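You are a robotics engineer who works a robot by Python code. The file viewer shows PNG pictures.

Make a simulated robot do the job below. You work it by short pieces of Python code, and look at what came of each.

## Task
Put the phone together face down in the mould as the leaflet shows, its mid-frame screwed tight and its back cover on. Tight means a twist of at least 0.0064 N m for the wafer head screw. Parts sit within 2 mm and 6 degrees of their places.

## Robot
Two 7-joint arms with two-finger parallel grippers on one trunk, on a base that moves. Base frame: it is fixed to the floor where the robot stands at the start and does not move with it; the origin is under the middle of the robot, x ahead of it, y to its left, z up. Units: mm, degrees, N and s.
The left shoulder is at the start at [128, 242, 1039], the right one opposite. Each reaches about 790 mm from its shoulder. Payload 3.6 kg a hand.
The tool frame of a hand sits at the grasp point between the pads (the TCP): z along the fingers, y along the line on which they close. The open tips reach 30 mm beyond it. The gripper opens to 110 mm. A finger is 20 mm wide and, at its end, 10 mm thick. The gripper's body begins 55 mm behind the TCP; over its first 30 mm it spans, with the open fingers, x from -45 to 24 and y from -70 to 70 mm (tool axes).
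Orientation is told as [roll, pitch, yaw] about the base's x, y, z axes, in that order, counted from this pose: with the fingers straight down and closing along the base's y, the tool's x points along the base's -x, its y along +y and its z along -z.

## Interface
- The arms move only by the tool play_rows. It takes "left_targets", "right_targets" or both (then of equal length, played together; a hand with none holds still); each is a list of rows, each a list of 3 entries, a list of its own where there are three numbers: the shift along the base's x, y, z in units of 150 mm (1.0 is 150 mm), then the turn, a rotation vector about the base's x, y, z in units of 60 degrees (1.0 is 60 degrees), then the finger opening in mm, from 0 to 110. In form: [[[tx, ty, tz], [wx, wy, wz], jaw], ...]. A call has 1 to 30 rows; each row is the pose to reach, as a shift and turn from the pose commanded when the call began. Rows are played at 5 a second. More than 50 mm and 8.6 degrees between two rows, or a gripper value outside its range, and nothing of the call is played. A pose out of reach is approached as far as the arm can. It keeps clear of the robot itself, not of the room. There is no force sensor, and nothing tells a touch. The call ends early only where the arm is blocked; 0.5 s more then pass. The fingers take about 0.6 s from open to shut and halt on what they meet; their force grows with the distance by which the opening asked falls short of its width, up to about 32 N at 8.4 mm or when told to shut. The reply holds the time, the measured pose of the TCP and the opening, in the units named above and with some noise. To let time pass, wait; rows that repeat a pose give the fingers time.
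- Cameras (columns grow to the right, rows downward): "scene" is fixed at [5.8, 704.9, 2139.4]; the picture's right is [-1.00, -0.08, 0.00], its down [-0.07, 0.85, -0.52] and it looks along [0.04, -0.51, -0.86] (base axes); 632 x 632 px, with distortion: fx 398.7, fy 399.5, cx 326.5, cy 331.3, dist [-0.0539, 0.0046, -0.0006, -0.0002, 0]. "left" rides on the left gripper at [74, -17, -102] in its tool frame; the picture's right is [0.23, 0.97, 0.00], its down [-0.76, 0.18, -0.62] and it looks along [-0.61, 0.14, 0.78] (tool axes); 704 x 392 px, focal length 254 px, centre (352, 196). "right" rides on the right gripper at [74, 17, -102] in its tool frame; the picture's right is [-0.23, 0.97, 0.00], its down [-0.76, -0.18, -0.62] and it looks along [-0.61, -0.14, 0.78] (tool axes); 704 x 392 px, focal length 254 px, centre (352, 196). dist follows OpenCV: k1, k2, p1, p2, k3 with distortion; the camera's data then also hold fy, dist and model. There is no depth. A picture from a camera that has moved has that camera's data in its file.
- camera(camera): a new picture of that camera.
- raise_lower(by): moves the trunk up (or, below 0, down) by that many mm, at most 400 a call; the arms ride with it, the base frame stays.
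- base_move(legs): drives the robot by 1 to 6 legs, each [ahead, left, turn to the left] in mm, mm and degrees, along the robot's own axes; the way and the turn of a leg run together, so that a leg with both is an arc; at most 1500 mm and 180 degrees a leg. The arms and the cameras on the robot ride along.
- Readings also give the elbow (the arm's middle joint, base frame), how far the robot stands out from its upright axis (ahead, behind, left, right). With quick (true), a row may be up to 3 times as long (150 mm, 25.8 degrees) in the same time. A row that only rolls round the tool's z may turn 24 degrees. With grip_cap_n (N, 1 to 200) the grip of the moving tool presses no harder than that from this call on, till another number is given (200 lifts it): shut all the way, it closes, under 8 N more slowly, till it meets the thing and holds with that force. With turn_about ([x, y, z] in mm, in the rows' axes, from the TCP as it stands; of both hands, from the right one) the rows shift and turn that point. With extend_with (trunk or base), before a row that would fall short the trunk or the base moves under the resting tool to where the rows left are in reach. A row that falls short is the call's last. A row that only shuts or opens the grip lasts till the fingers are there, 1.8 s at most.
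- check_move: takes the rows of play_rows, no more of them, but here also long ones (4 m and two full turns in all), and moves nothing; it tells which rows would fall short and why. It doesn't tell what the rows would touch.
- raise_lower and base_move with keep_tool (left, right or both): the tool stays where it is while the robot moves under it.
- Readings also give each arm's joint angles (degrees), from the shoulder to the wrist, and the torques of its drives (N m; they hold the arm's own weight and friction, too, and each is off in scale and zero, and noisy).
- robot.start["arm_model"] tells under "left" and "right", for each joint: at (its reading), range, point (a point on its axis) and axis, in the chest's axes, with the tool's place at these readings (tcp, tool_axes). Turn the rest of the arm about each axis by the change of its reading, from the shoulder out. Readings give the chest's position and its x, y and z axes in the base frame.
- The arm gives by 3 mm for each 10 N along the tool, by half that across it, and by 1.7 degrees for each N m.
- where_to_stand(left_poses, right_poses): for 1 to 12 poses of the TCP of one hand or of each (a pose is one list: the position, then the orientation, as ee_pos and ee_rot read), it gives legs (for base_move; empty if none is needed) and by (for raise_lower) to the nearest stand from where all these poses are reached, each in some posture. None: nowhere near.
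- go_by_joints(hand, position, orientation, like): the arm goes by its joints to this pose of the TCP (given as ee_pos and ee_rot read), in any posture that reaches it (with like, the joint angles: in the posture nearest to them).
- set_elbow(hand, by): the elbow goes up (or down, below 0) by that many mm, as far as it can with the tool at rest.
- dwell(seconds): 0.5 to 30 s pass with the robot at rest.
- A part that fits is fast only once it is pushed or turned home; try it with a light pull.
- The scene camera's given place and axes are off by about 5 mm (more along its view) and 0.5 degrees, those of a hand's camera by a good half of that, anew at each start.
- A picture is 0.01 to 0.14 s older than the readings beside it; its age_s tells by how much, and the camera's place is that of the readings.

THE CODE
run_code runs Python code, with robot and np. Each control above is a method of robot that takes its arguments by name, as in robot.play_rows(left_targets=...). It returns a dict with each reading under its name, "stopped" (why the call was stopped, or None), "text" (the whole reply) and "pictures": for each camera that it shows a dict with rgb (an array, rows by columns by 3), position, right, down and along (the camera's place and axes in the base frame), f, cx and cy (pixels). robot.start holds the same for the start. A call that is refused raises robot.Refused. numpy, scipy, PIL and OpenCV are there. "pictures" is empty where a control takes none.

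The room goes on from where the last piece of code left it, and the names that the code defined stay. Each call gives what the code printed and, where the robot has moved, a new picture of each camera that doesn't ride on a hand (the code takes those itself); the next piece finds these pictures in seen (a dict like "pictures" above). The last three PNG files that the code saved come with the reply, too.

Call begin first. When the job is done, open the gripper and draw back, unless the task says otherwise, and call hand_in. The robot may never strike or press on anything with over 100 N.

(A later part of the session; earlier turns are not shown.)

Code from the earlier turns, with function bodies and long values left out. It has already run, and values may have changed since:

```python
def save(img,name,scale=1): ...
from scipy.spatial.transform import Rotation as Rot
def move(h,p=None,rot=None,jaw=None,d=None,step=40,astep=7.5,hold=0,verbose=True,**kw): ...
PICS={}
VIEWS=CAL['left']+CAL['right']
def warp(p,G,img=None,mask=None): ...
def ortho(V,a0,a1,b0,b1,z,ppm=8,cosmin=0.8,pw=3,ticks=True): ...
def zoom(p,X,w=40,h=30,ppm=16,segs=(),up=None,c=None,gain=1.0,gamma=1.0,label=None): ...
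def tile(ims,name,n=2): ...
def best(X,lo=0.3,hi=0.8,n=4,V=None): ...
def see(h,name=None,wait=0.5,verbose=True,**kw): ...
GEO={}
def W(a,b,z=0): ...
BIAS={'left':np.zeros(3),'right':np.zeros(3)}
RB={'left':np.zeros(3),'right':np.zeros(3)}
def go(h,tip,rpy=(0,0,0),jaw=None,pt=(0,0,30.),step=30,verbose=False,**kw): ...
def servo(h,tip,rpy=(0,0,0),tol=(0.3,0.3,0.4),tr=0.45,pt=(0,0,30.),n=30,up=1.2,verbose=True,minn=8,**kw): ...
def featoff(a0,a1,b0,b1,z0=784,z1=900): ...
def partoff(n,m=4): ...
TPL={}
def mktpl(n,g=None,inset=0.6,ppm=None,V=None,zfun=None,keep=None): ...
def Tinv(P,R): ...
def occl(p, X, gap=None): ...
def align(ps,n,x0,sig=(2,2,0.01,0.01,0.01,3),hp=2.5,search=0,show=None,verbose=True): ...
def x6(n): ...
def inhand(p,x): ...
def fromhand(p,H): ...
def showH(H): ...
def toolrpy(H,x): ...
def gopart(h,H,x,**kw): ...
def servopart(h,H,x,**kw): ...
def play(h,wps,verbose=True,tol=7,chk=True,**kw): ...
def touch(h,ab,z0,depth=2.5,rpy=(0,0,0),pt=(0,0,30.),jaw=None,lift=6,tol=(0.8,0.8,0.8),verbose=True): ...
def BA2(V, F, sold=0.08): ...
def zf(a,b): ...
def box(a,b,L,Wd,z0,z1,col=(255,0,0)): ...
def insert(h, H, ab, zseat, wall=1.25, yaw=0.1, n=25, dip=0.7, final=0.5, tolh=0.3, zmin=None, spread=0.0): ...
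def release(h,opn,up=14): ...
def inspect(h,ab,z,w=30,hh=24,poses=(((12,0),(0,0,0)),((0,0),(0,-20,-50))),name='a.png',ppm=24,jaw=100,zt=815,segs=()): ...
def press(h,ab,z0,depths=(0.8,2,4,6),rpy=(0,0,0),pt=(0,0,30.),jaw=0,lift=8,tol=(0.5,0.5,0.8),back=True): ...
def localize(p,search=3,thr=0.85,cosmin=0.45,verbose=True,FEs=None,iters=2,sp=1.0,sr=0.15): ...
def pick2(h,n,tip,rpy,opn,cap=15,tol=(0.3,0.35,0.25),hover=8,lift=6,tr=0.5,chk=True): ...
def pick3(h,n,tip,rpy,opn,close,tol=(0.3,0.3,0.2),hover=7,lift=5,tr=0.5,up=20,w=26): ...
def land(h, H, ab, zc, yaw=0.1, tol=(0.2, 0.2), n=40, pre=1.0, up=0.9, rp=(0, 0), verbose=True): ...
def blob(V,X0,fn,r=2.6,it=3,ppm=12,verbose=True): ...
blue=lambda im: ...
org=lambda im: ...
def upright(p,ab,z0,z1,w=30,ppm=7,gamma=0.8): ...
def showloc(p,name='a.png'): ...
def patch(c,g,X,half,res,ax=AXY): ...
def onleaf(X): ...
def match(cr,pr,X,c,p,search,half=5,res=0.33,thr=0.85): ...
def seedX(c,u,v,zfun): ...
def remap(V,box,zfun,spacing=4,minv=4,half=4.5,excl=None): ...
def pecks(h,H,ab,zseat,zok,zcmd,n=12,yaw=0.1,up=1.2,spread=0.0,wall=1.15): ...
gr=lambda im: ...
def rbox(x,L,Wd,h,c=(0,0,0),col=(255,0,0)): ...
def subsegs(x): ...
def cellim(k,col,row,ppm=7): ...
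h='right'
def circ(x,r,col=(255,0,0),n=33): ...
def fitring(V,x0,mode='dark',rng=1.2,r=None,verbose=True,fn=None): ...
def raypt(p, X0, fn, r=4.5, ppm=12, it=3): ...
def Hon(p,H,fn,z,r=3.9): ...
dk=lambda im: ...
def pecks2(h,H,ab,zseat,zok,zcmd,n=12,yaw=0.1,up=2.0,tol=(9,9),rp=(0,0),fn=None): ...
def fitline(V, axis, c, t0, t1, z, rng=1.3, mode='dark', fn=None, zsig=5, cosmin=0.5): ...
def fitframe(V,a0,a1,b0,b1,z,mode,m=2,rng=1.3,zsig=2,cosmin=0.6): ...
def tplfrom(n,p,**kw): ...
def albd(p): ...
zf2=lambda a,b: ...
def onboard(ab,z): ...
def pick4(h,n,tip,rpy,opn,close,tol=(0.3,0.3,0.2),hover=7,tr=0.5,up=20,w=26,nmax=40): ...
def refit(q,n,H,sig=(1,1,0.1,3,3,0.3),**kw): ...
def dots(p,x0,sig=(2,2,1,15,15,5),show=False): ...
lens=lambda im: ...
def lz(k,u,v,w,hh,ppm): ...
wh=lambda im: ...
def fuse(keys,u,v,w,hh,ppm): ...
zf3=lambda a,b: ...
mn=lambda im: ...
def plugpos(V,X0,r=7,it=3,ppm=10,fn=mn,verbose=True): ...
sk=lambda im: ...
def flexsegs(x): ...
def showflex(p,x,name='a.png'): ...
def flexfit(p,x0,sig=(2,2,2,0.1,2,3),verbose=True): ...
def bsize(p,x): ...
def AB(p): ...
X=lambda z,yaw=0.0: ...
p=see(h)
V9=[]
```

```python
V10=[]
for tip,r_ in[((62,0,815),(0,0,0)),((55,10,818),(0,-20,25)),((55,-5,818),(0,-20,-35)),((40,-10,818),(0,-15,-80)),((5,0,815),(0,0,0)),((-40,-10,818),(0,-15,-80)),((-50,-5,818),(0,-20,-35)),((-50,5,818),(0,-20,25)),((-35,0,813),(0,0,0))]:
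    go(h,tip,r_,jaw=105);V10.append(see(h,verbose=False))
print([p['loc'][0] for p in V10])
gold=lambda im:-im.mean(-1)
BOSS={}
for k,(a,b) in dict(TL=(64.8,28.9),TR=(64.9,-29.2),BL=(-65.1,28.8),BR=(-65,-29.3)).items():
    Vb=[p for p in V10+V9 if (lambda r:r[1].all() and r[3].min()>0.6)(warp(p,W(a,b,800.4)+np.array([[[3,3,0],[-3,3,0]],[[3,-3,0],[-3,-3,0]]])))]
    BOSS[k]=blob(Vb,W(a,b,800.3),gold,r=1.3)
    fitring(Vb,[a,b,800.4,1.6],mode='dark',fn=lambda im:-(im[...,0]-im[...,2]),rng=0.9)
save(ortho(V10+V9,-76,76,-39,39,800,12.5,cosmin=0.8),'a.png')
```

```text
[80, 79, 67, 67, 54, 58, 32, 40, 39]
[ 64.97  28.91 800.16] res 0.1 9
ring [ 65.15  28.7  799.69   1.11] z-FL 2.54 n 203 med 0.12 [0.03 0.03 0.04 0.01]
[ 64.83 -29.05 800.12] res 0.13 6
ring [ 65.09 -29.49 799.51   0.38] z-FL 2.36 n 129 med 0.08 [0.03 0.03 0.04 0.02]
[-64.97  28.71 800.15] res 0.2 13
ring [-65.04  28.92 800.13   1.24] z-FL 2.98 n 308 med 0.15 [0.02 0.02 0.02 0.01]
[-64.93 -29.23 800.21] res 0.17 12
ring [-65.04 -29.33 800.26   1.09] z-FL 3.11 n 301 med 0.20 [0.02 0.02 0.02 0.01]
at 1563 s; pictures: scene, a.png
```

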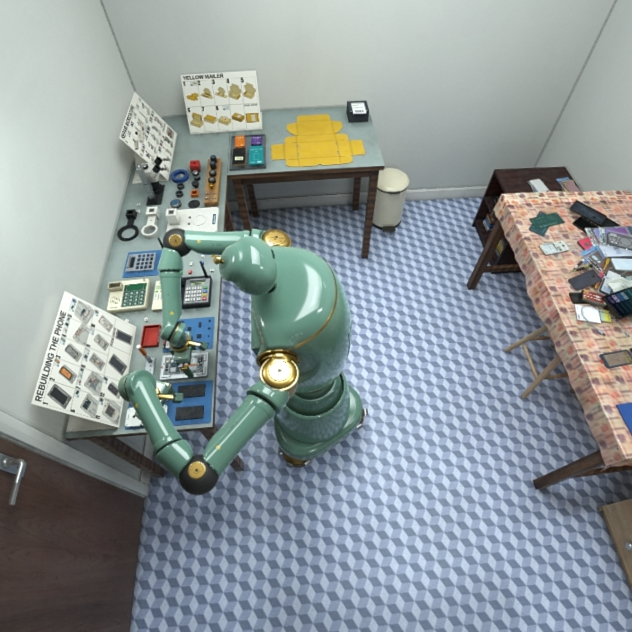

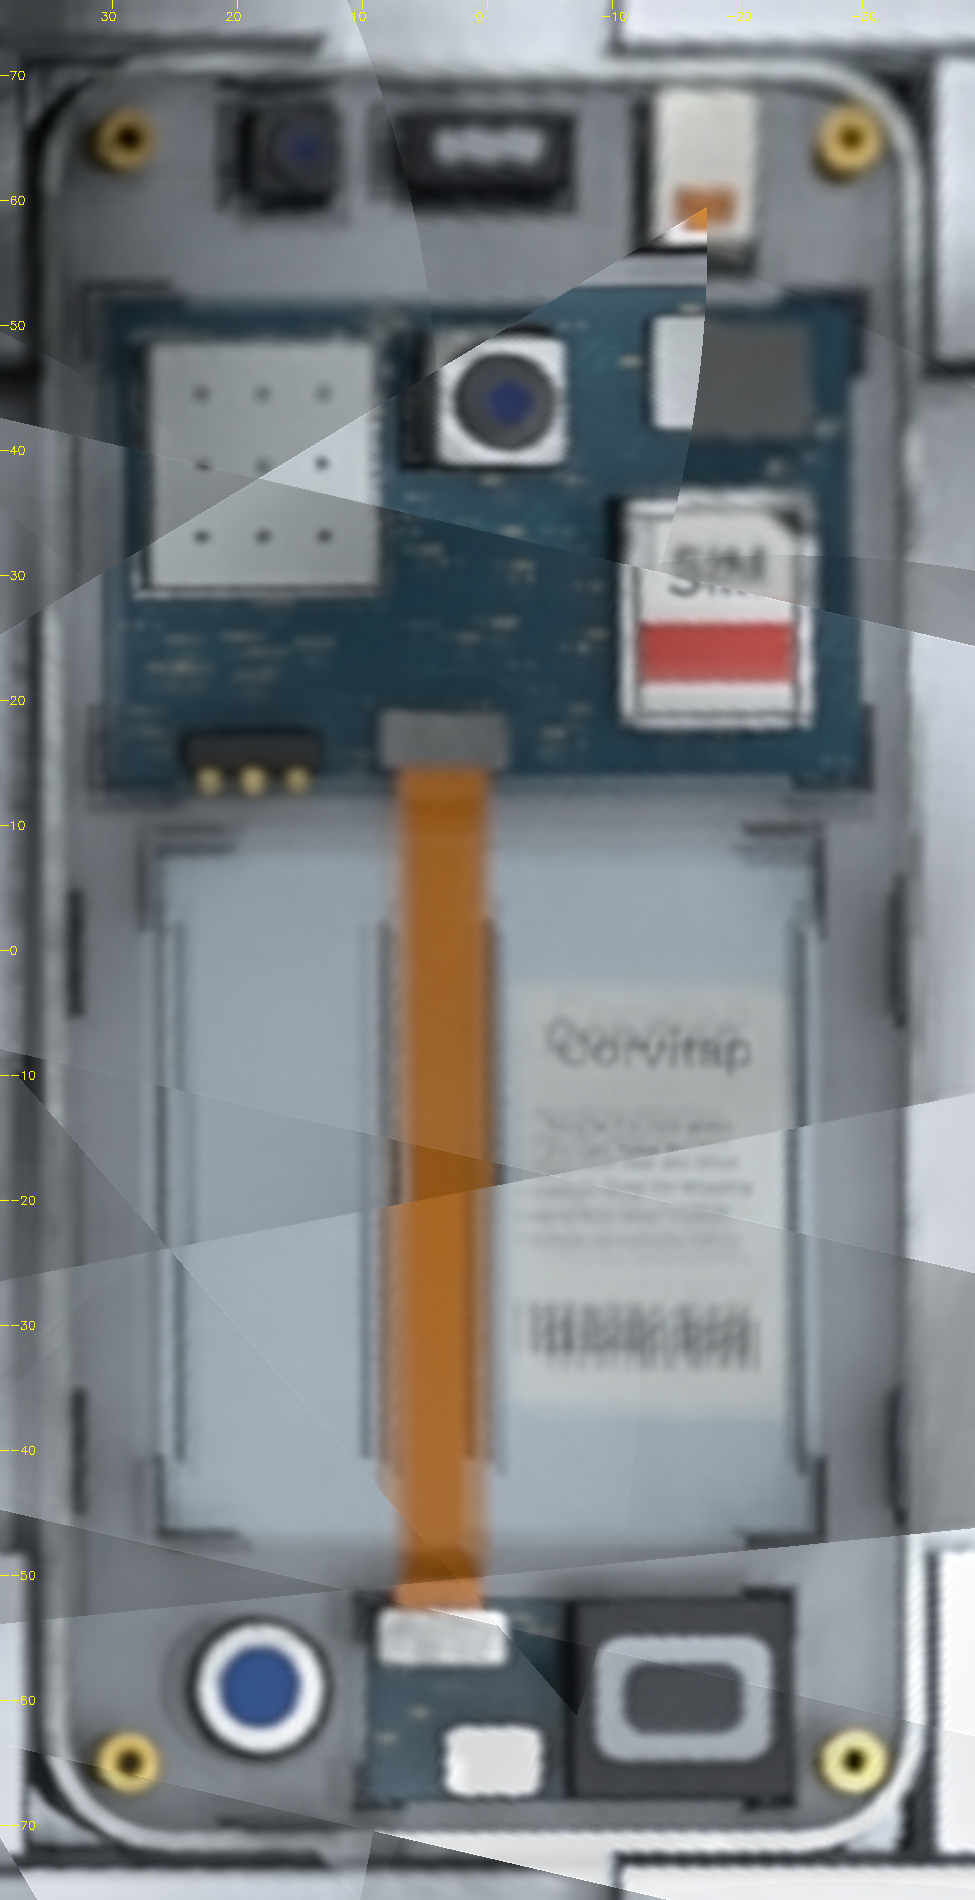

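```python
go(h,(-10,-60,880),(0,0,0),jaw=60)
go(h,(-20,-250,950),(0,0,0),jaw=60)
g=GEO['mid']
save(ortho(VIEWS,g[0]-75,g[0]+75,g[1]-38,g[1]+38,g[5],12,cosmin=0.8),'a.png')
MH={}
for k,(a,b) in dict(TL=(65,29),TR=(65,-29),BL=(-65,29),BR=(-65,-29)).items():
    X=W(g[0]+a,g[1]+b,g[5]);Vb=best(X,0.6,1,10)
    MH[k]=blob(Vb,X,gold,r=2.6);print(MH[k]-[g[0],g[1],0])
X=W(g[0]-65,g[1]-29,g[5]);X2=W(g[0]-65,g[1]+29,g[5])
tile([zoom(p,X_,18,16,26,gamma=0.8) for X_ in(X,X2) for p in best(X_,0.85,1,1)+best(X_,0.3,0.8,2)],'b.png',3)
print(TPL.keys(),BIAS,RB)
```

```text
[182.9  217.15 794.45] res 0.1 4
[ 64.21  28.58 794.45]
[183.21 159.58 794.18] res 0.1 2
[ 64.52 -28.99 794.18]
[ 53.56 217.28 793.71] res 0.21 9
[-65.12  28.71 793.71]
[ 53.64 159.59 793.52] res 0.15 10
[-65.05 -28.98 793.52]
dict_keys(['disp', 'chas', 'jack', 'fcam', 'ear', 'shield', 'rcam', 'spk', 'sim', 'sub', 'board']) {'left': array([-0.11, -0.04,  0.95]), 'right': array([1.34, 0.43, 0.15])} {'left': array([ 0.16, -0.26, -0.05]), 'right': array([ 0.08,  0.02, -0.13])}
at 1567 s; pictures: scene, a.png, b.png
```

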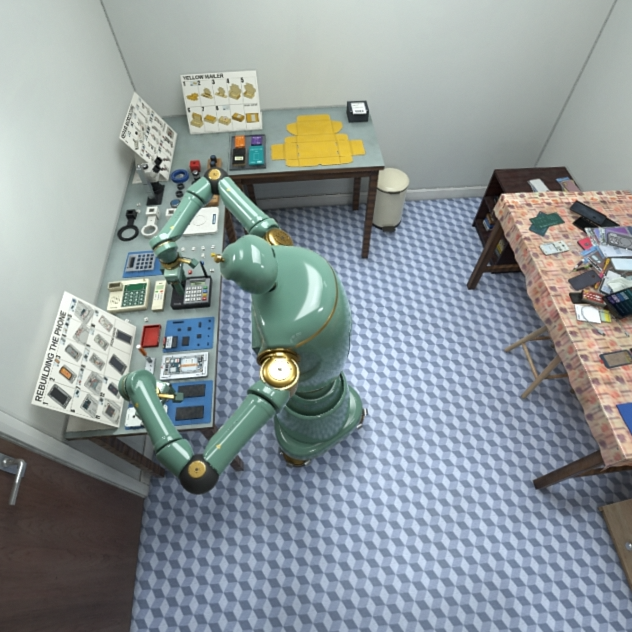

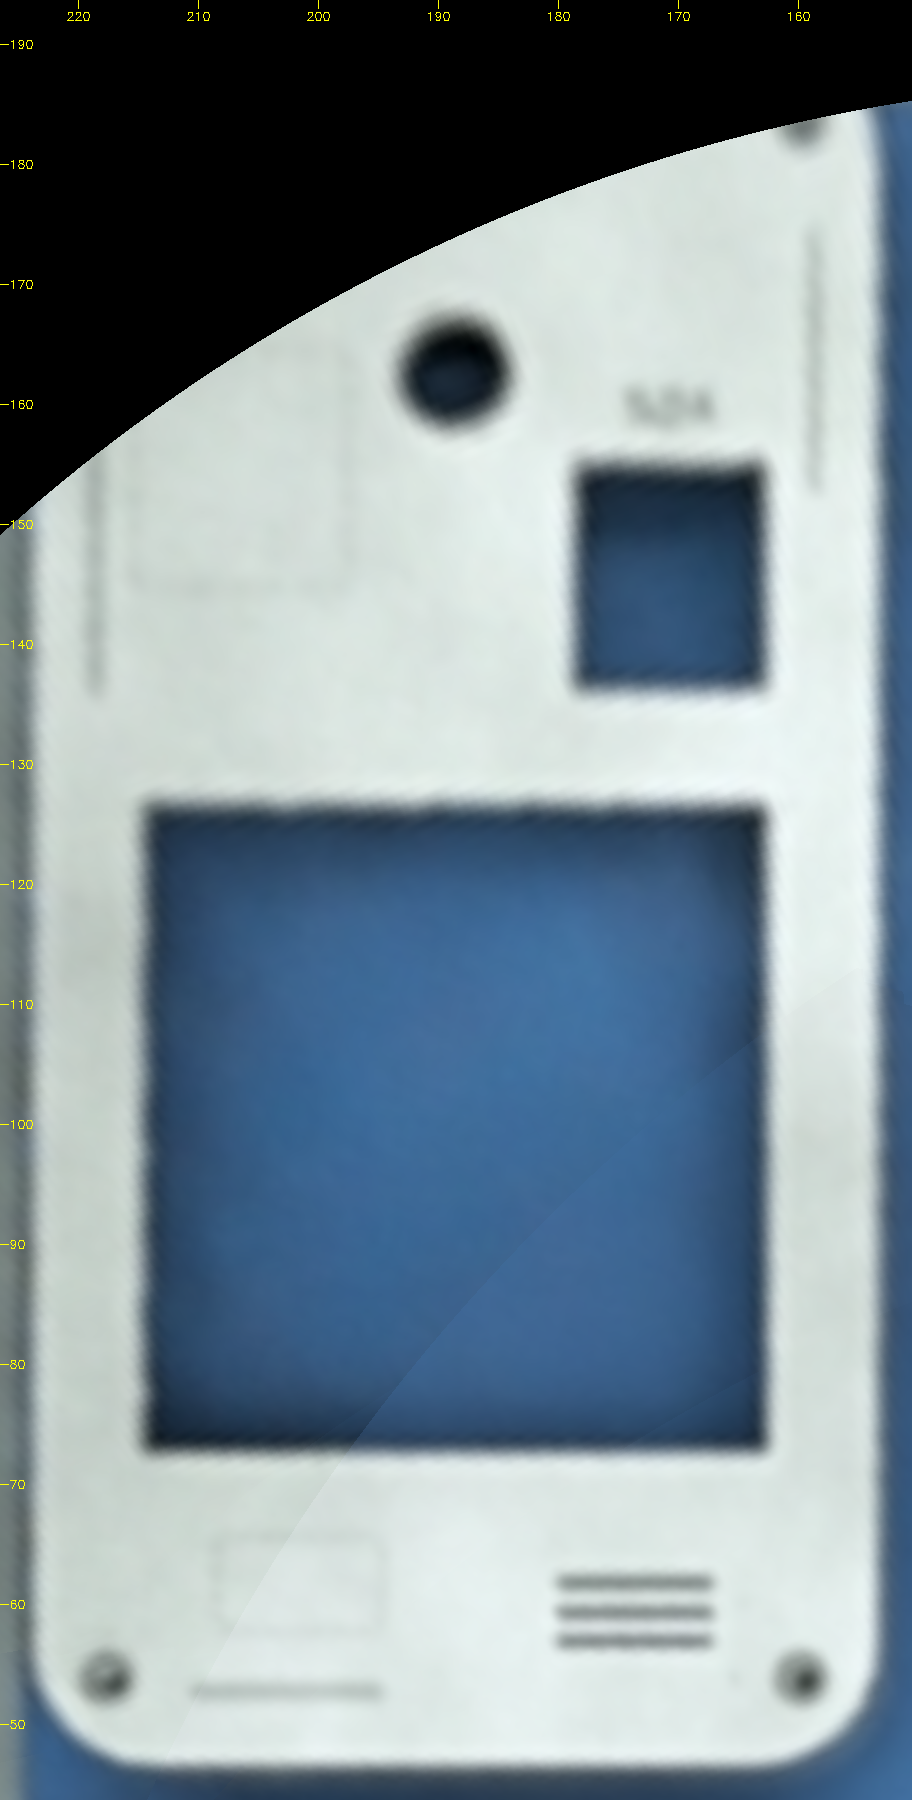

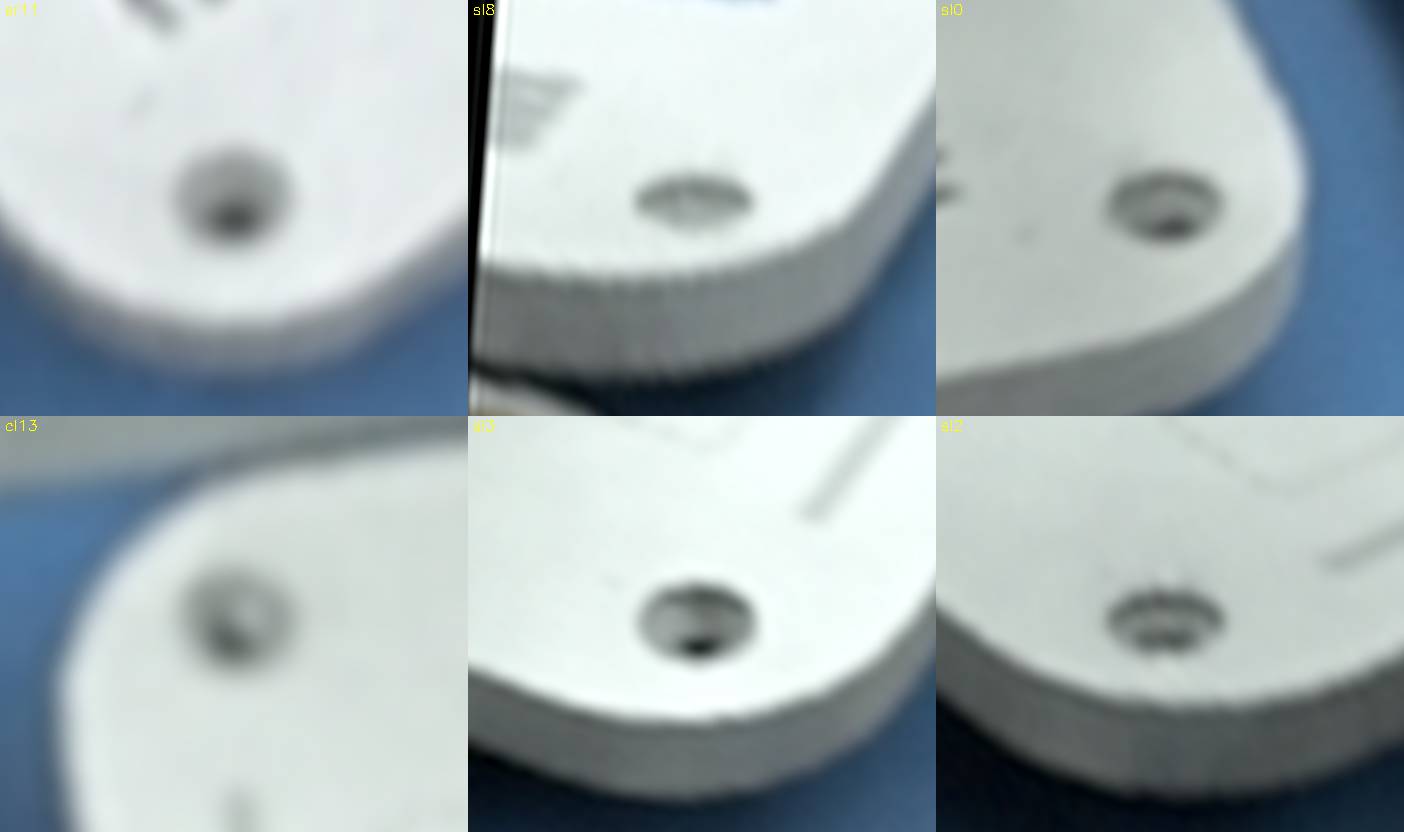

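```python
h='left'
g=GEO['mid']
go(h,(60,200,900),(0,0,0),jaw=77)
go(h,(g[0]+2,g[1],830),(0,0,0),jaw=77)
p=servo(h,np.array([g[0]+2,g[1],799]),(0,0,0),tol=(0.6,0.6,0.8),tr=0.6)
p=servo(h,np.array([g[0]+2,g[1],791.1]),(0,0,-0.05),tol=(0.6,0.3,0.25),tr=0.35);PICS['g_mid0']=p
mktpl('mid',inset=-1,ppm=3,keep=lambda u,v:~((np.abs(u+19)<25)&(np.abs(v)<24.5)))
x0=align(p,'mid',x6('mid'),sig=(2,2,1,1,1,3));H0=inhand(p,x6('mid'));showH(H0)
save(p['rgb'][:260],'a.png',2)
```

```text
servo left tries 1 ok True at [120.76 188.54 798.77] err [ 0.07 -0.03 -0.23] rot [-0.12 -0.18 -0.05] gap 76.6 n 41 sd [0.05 0.04 0.07]
servo left tries 12 ok True at [120.73 188.39 791.21] err [ 0.04 -0.19  0.11] rot [-0.12 -0.21  0.02] gap 76.6 n 37 sd [0.05 0.04 0.07]
align mid [118.74 188.58 793.73   0.48  -0.27  -0.02] ncc 0.96 vis 0.90 sd [0.01 0.01 0.01 0.04 0.02 0.01]
in hand [ 2.04  0.18 -2.55] [ 0.16  0.19 -0.02]
at 1585 s; pictures: scene, a.png
```

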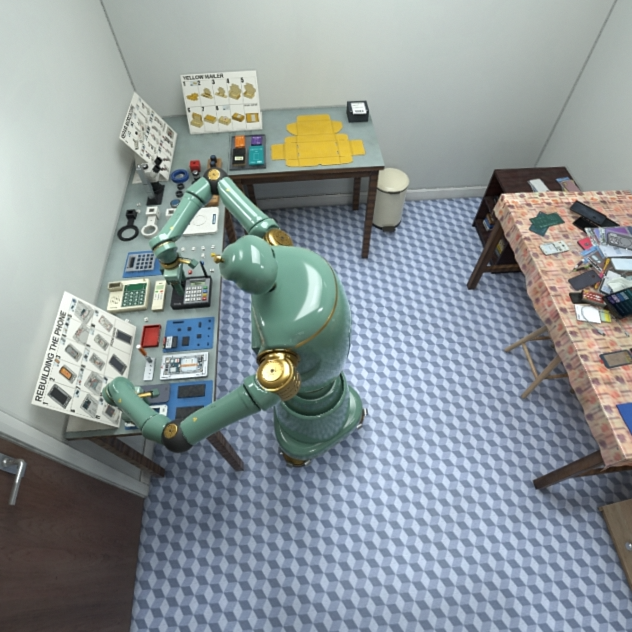

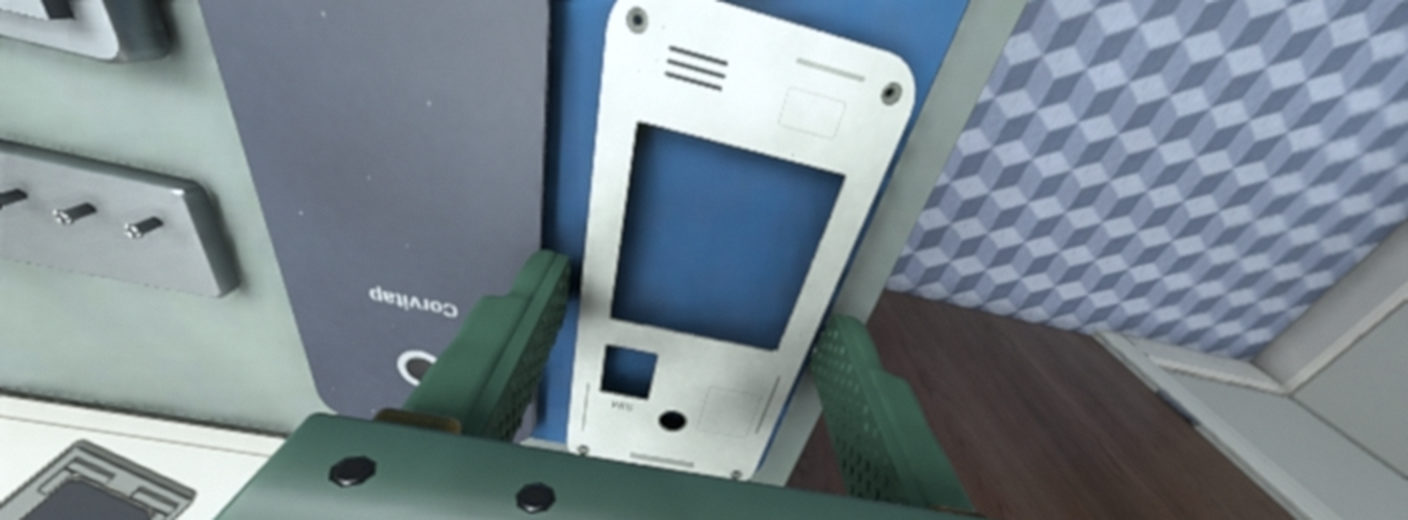

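```python
partoff('mid',3)
move(h,jaw=0,grip_cap_n=7.5,hold=3,verbose=False)
q=see(h,'g_mid1');x=align(q,'mid',x0,sig=(2,2,1,1,1,3));showH(inhand(q,x));H1=inhand(q,x)
move(h,d=[0,0,10],step=2,verbose=False)
q=see(h,'g_mid2');x=align(q,'mid',fromhand(q,H1),sig=(2,2,1,1,1,3));H2=inhand(q,x);showH(H2)
showH(inhand(p,x0))
save(q['rgb'][:260],'a.png',2)
```

```text
see tip [121.22 188.4  790.47] rpy [-0.15 -0.09 -0.04] | read [120.11 188.08 790.6 ] gap 69.8 | n 24 e 0.09 [0.13 0.11 0.18]
align mid [119.37 188.31 793.73   0.3   -0.21  -0.05] ncc 0.95 vis 0.88 sd [0.   0.01 0.01 0.04 0.02 0.01]
in hand [ 1.84 -0.1  -3.26] [ 0.45 -0.13 -0.01]
see tip [120.57 188.85 800.48] rpy [-0.14 -0.07 -0.06] | read [121.17 190.03 800.3 ] gap 69.8 | n 28 e 0.10 [0.12 0.1  0.17]
align mid [118.73 188.75 803.73   0.22  -0.16  -0.07] ncc 0.95 vis 0.88 sd [0.   0.01 0.01 0.04 0.02 0.01]
in hand [ 1.84 -0.11 -3.25] [ 0.37 -0.09 -0.02]
in hand [ 1.98  0.19 -2.53] [ 0.64 -0.08  0.  ]
at 1589 s; pictures: scene, a.png
```

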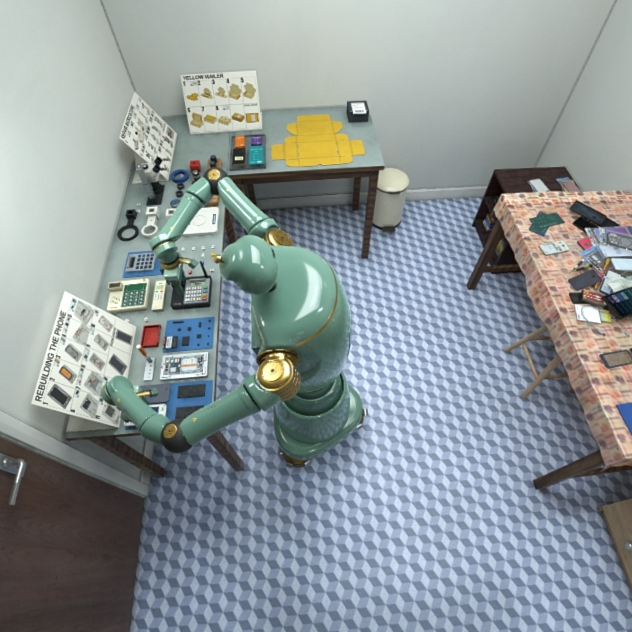

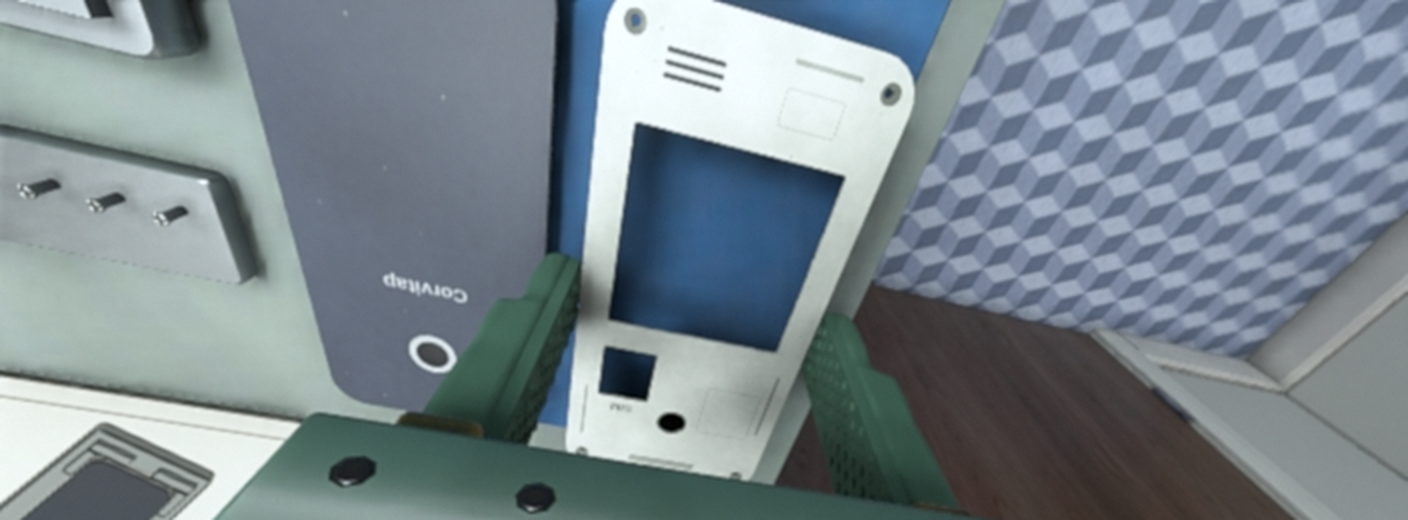

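```python
corr=Rot.from_euler('xyz',[-0.48,0.27,0],degrees=True).as_matrix()
Hm=(H2[0].copy(),H2[1]@corr);showH(Hm)
MS=np.array([0.05,-0.1]);ZM=799.05+4.05
move(h,d=[0,0,25],step=8,verbose=False)
gopart(h,Hm,[0,170,832,0,0,0],step=20)
gopart(h,Hm,[*MS,832,0,0,0.06],step=20)
print(featoff(-73,-47,-36,36,794,810),featoff(3,73,-36,36,794,810),featoff(-73,73,25,36,794,810),featoff(-73,73,-36,-25,794,810))
p=servopart(h,Hm,[*MS,ZM+9,0,0,0.06],tol=(0.5,0.5,0.6),tr=0.4)
x=align(p,'mid',fromhand(p,H2),sig=(2,2,1,1,1,3));showH(inhand(p,x))
p=servopart(h,Hm,[*MS,ZM+3.5,0,0,0.06],tol=(0.3,0.3,0.5),tr=0.3)
save(p['rgb'][:260],'a.png',2)
```

```text
in hand [ 1.84 -0.11 -3.25] [-0.11  0.18 -0.02]
0 25 0 2
servo left tries 1 ok True at [  0.37   0.18 812.05] err [ 0.32  0.28 -0.05] rot [-0.09 -0.05 -0.03] gap 69.8 n 28 sd [0.07 0.06 0.07]
align mid [  0.4    0.24 811.92   0.44  -0.39  -0.  ] ncc 0.86 vis 0.88 sd [0.01 0.   0.01 0.03 0.02 0.01]
in hand [ 1.81 -0.05 -3.12] [ 0.43 -0.18 -0.05]
servo left tries 9 ok True at [  0.24  -0.19 806.65] err [ 0.19 -0.09  0.05] rot [-0.08 -0.1  -0.03] gap 69.8 n 21 sd [0.06 0.05 0.06]
at 1607 s; pictures: scene, a.png
```

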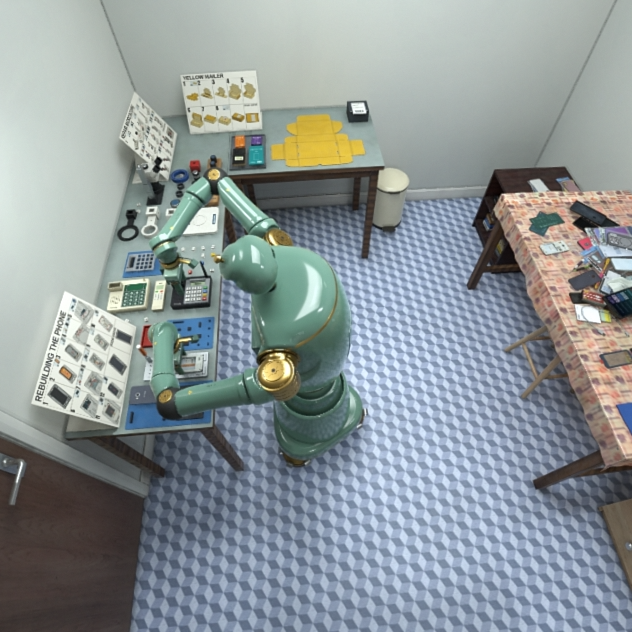

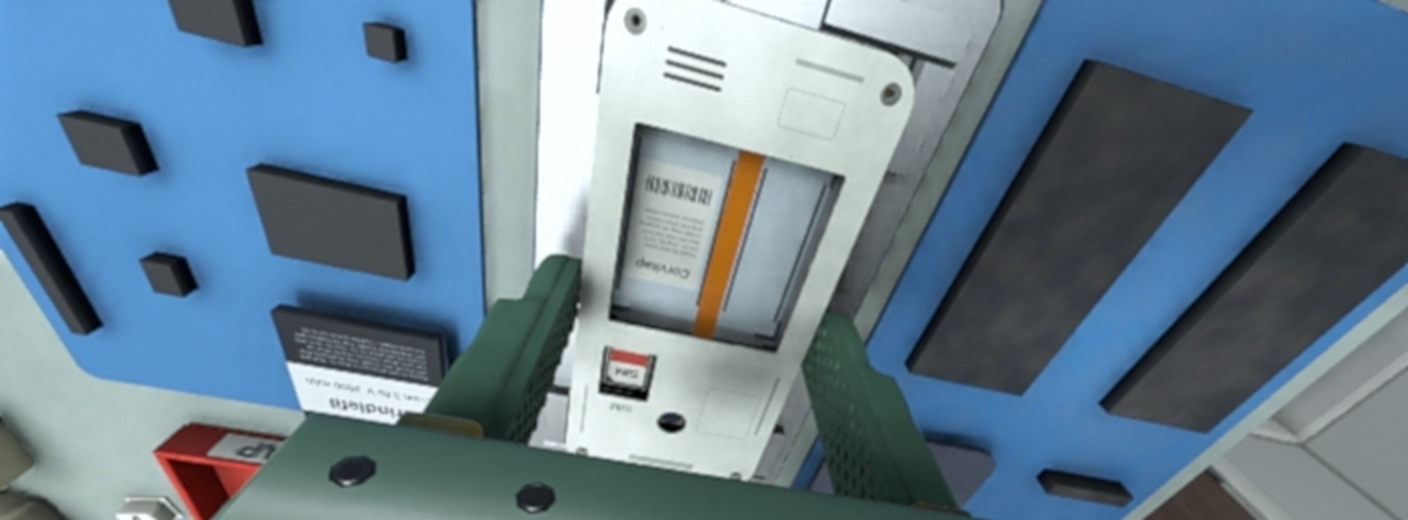

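```python
def almid(p):
    x=align(p,'mid',fromhand(p,H2),sig=(2,2,1,1,1,3),verbose=False);return '\n      mid %s'%(x-[*MS,ZM,0.48,-0.27,0])
p,x,ok=pecks2(h,Hm,MS,ZM,0.5,-0.6,n=6,yaw=0.06,up=2.4,fn=almid)
save(p['rgb'][:260],'a.png',2)
```

```text
try 0 off [-0.15 -0.26] z above seat -0.18 rpy [-0.1   0.01  0.04] gap 69.7 n 22 
      mid [-0.15 -0.13 -0.03 -0.36 -0.21 -0.03]
at 1608 s; pictures: scene, a.png
```

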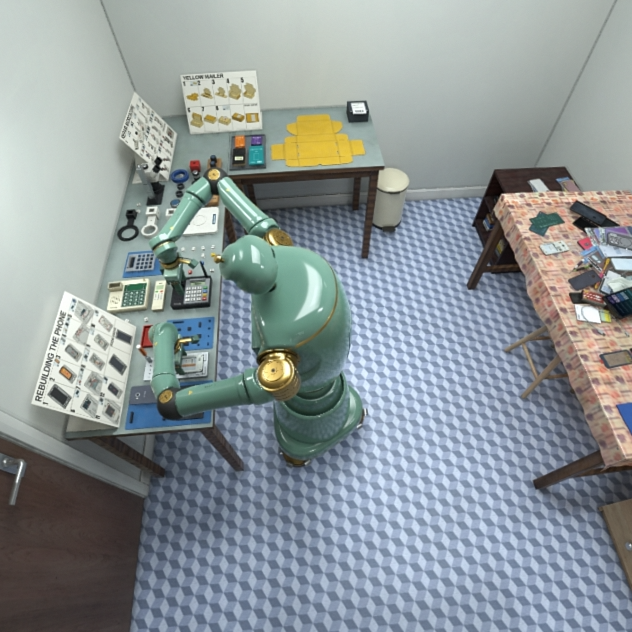

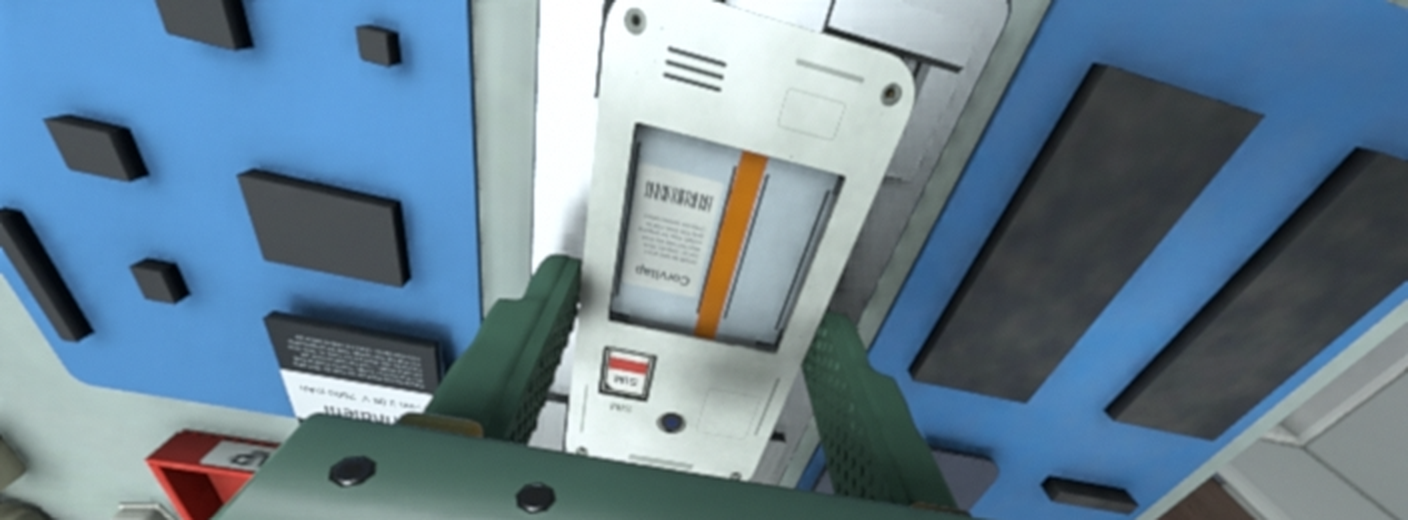

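```python
for d in(-0.8,-1.0):
    move(h,d=[0,0,d],verbose=False,chk=False);p=see(h,verbose=False);print(fromhand(p,Hm)-[*MS,ZM,0,0,0],almid(p))
move(h,d=[0,0,1.2],verbose=False,chk=False)
p=release(h,80,up=22)
move(h,jaw=0,verbose=False,grip_cap_n=15)
for ab in((56,14),(-59,0),(18,12)):
    go(h,(*ab,ZM+14),(0,0,0))
    w=press(h,ab,ZM,depths=(0.8,2.5,5),tol=(1,1,0.8))
go(h,(0,0,ZM+25),(0,0,0))
```

```text
[-0.14 -0.26 -0.18 -0.1   0.02  0.05] 
      mid [-0.15 -0.13 -0.01 -0.38 -0.2  -0.02]
[-0.08 -0.22 -0.31 -0.09 -0.13  0.07] 
      mid [-0.09 -0.1  -0.06 -0.28 -0.12  0.  ]
  press 0.8 [55.91 13.72] z-FL 6.11 rpy [ 0.01 -0.2   0.05]
  press 2.5 [55.97 13.7 ] z-FL 5.95 rpy [-0.02 -0.19  0.05]
  press 5.0 [55.9  13.79] z-FL 5.92 rpy [-0.11 -0.3   0.1 ]
  eased [55.92 13.9 ] z-FL 6.10
  press 0.8 [-58.65   0.41] z-FL 5.99 rpy [-0.05 -0.27  0.04]
  press 2.5 [-58.76   0.27] z-FL 5.86 rpy [-0.06 -0.21  0.02]
  press 5.0 [-58.56   0.12] z-FL 5.75 rpy [-0.06 -0.23  0.03]
  eased [-58.7    0.13] z-FL 6.01
  press 0.8 [18.26 12.14] z-FL 6.04 rpy [-0.02 -0.19  0.01]
  press 2.5 [18.29 12.13] z-FL 5.96 rpy [-0.02 -0.22 -0.02]
  press 5.0 [18.29 12.12] z-FL 5.86 rpy [-0.03 -0.26 -0.03]
  eased [17.95 12.08] z-FL 6.07
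at 1645 s; pictures: scene
```

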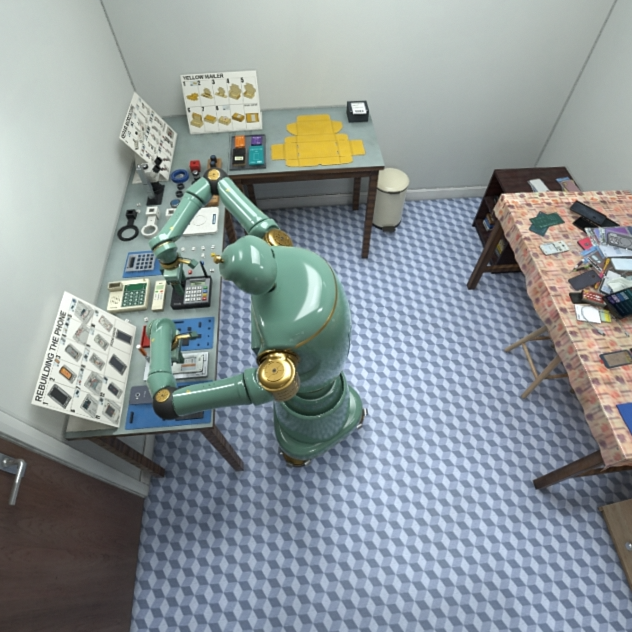

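```python
VS=[]
for tip,r_,j in[((-35,0,820),(0,0,0),100),((-60,0,822),(0,-25,0),100),((-50,0,822),(0,-25,45),100),((30,5,822),(0,-20,45),100),((62,5,822),(0,0,0),100),((62,20,835),(0,0,0),0),((105,35,835),(0,0,0),0),((150,35,835),(0,0,0),0),((185,35,835),(0,0,0),0),((150,40,838),(0,-25,0),0),((150,20,838),(0,-20,40),0),((150,25,838),(0,-10,-45),0),((135,15,838),(0,-10,-90),0)]:
    go(h,tip,r_,jaw=j);VS.append(see(h))
save(ortho(VS[5:],112,150,-50,55,796,14,cosmin=0.85),'a.png')
tile([zoom(p,W(130,15,794),70,30,11,gamma=0.8) for p in VS[5:]],'b.png',2)
```

```text
see tip [-35.54   1.27 820.57] rpy [-0.01 -0.39  0.11] | read [-36.41   1.12 821.  ] gap 100.3 | n 15 e 0.25 [0.07 0.08 0.1 ]
see tip [-59.71   0.73 823.18] rpy [ -0.32 -25.11   0.12] | read [-59.62  -0.09 822.11] gap 100.3 | n 12 e 0.29 [0.08 0.07 0.1 ]
see tip [-48.97   0.58 822.43] rpy [  0.32 -25.25  44.91] | read [-50.15   0.12 823.36] gap 100.3 | n 50 e 0.20 [0.09 0.06 0.08]
see tip [ 29.69   4.42 820.88] rpy [  0.25 -20.19  45.  ] | read [ 29.03   3.45 822.65] gap 100.3 | n 17 e 0.27 [0.06 0.06 0.08]
see tip [ 61.86   5.09 822.35] rpy [-0.16 -0.21 -0.02] | read [ 61.84   5.56 824.  ] gap 100.3 | n 46 e 0.11 [0.08 0.06 0.11]
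see tip [ 60.64  20.26 835.42] rpy [-0.3  -0.04 -0.11] | read [ 59.98  20.61 835.4 ] gap 60.3 | n 56 e 0.11 [0.1  0.07 0.1 ]
see tip [103.43  36.25 834.32] rpy [-0.28 -0.1   0.18] | read [102.99  36.39 833.9 ] gap 0.0 | n 40 e 0.21 [0.09 0.07 0.08]
see tip [148.43  35.31 835.15] rpy [-0.31  0.04  0.09] | read [148.11  35.47 835.6 ] gap 0.0 | n 21 e 0.13 [0.06 0.06 0.08]
left hand would fall short: row 2 (row 2: the arm is stretched; short by 13.0 mm and 0.0 degrees; the last pose is in reach with the trunk moved by -150.0 mm; with extend_with the robot looks for a place from which the rows are in reach)
Traceback (most recent call last):
  File "code160", line 3, in <module>
    go(h,tip,r_,jaw=j);VS.append(see(h))
    ~~^^^^^^^^^^^^^^^^
  File "code45", line 8, in go
    P,R=cmdfor(h,tip,rpy,pt);return move(h,p=P,rot=R,jaw=jaw,step=step,verbose=verbose,**kw)
                                    ~~~~^^^^^^^^^^^^^^^^^^^^^^^^^^^^^^^^^^^^^^^^^^^^^^^^^^^^
  File "code3", line 47, in move
    return play(h,w,verbose,**kw)
  File "code55", line 9, in play
    if 'every row is in reach' not in t: print(t);raise RuntimeError('reach')
                                                  ^^^^^^^^^^^^^^^^^^^^^^^^^^^
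RuntimeError: reach
at 1661 s; pictures: scene
```

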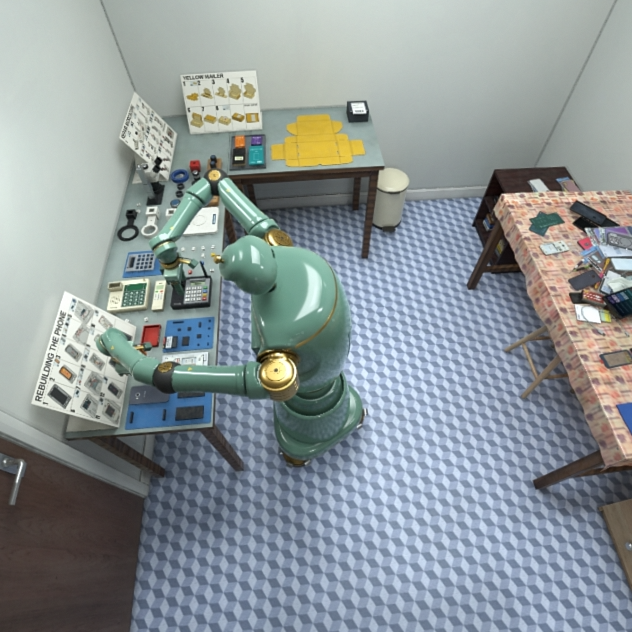

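```python
for tip,r_,j in[((150,40,838),(0,-25,0),0),((145,25,838),(0,-20,40),0),((145,25,838),(0,-10,-45),0),((132,20,838),(0,-10,-90),0)]:
    try: go(h,tip,r_,jaw=j);VS.append(see(h))
    except RuntimeError as e: print(e)
tile([zoom(p,W(130,15,794),70,30,11,gamma=0.8) for p in VS[4:]],'b.png',2)
tile([zoom(VS[i],W(*c,ZM-1),22,18,22,gamma=0.9) for i,c in((0,(-65,29)),(0,(-65,-29)),(1,(-65,29)),(1,(-65,-29)),(2,(-65,-29)),(3,(65,-29)),(4,(65,29)),(4,(65,-29)),(6,(65,29)))],'a.png',3)
```

```text
see tip [149.74  40.11 837.92] rpy [ -0.17 -25.05   0.47] | read [149.8   39.81 837.56] gap 0.0 | n 15 e 0.10 [0.1  0.13 0.13]
see tip [144.86  26.01 839.2 ] rpy [  0.42 -20.04  40.04] | read [144.68  25.29 838.31] gap 0.0 | n 8 e 0.14 [0.23 0.13 0.12]
see tip [144.47  24.18 838.34] rpy [  0.   -10.16 -44.82] | read [144.49  25.34 837.88] gap 0.0 | n 43 e 0.21 [0.12 0.1  0.12]
see tip [131.41  19.27 837.74] rpy [ -0.29 -10.69 -89.83] | read [131.44  20.09 838.41] gap 0.0 | n 20 e 0.22 [0.16 0.1  0.16]
at 1670 s; pictures: scene, b.png, a.png
```

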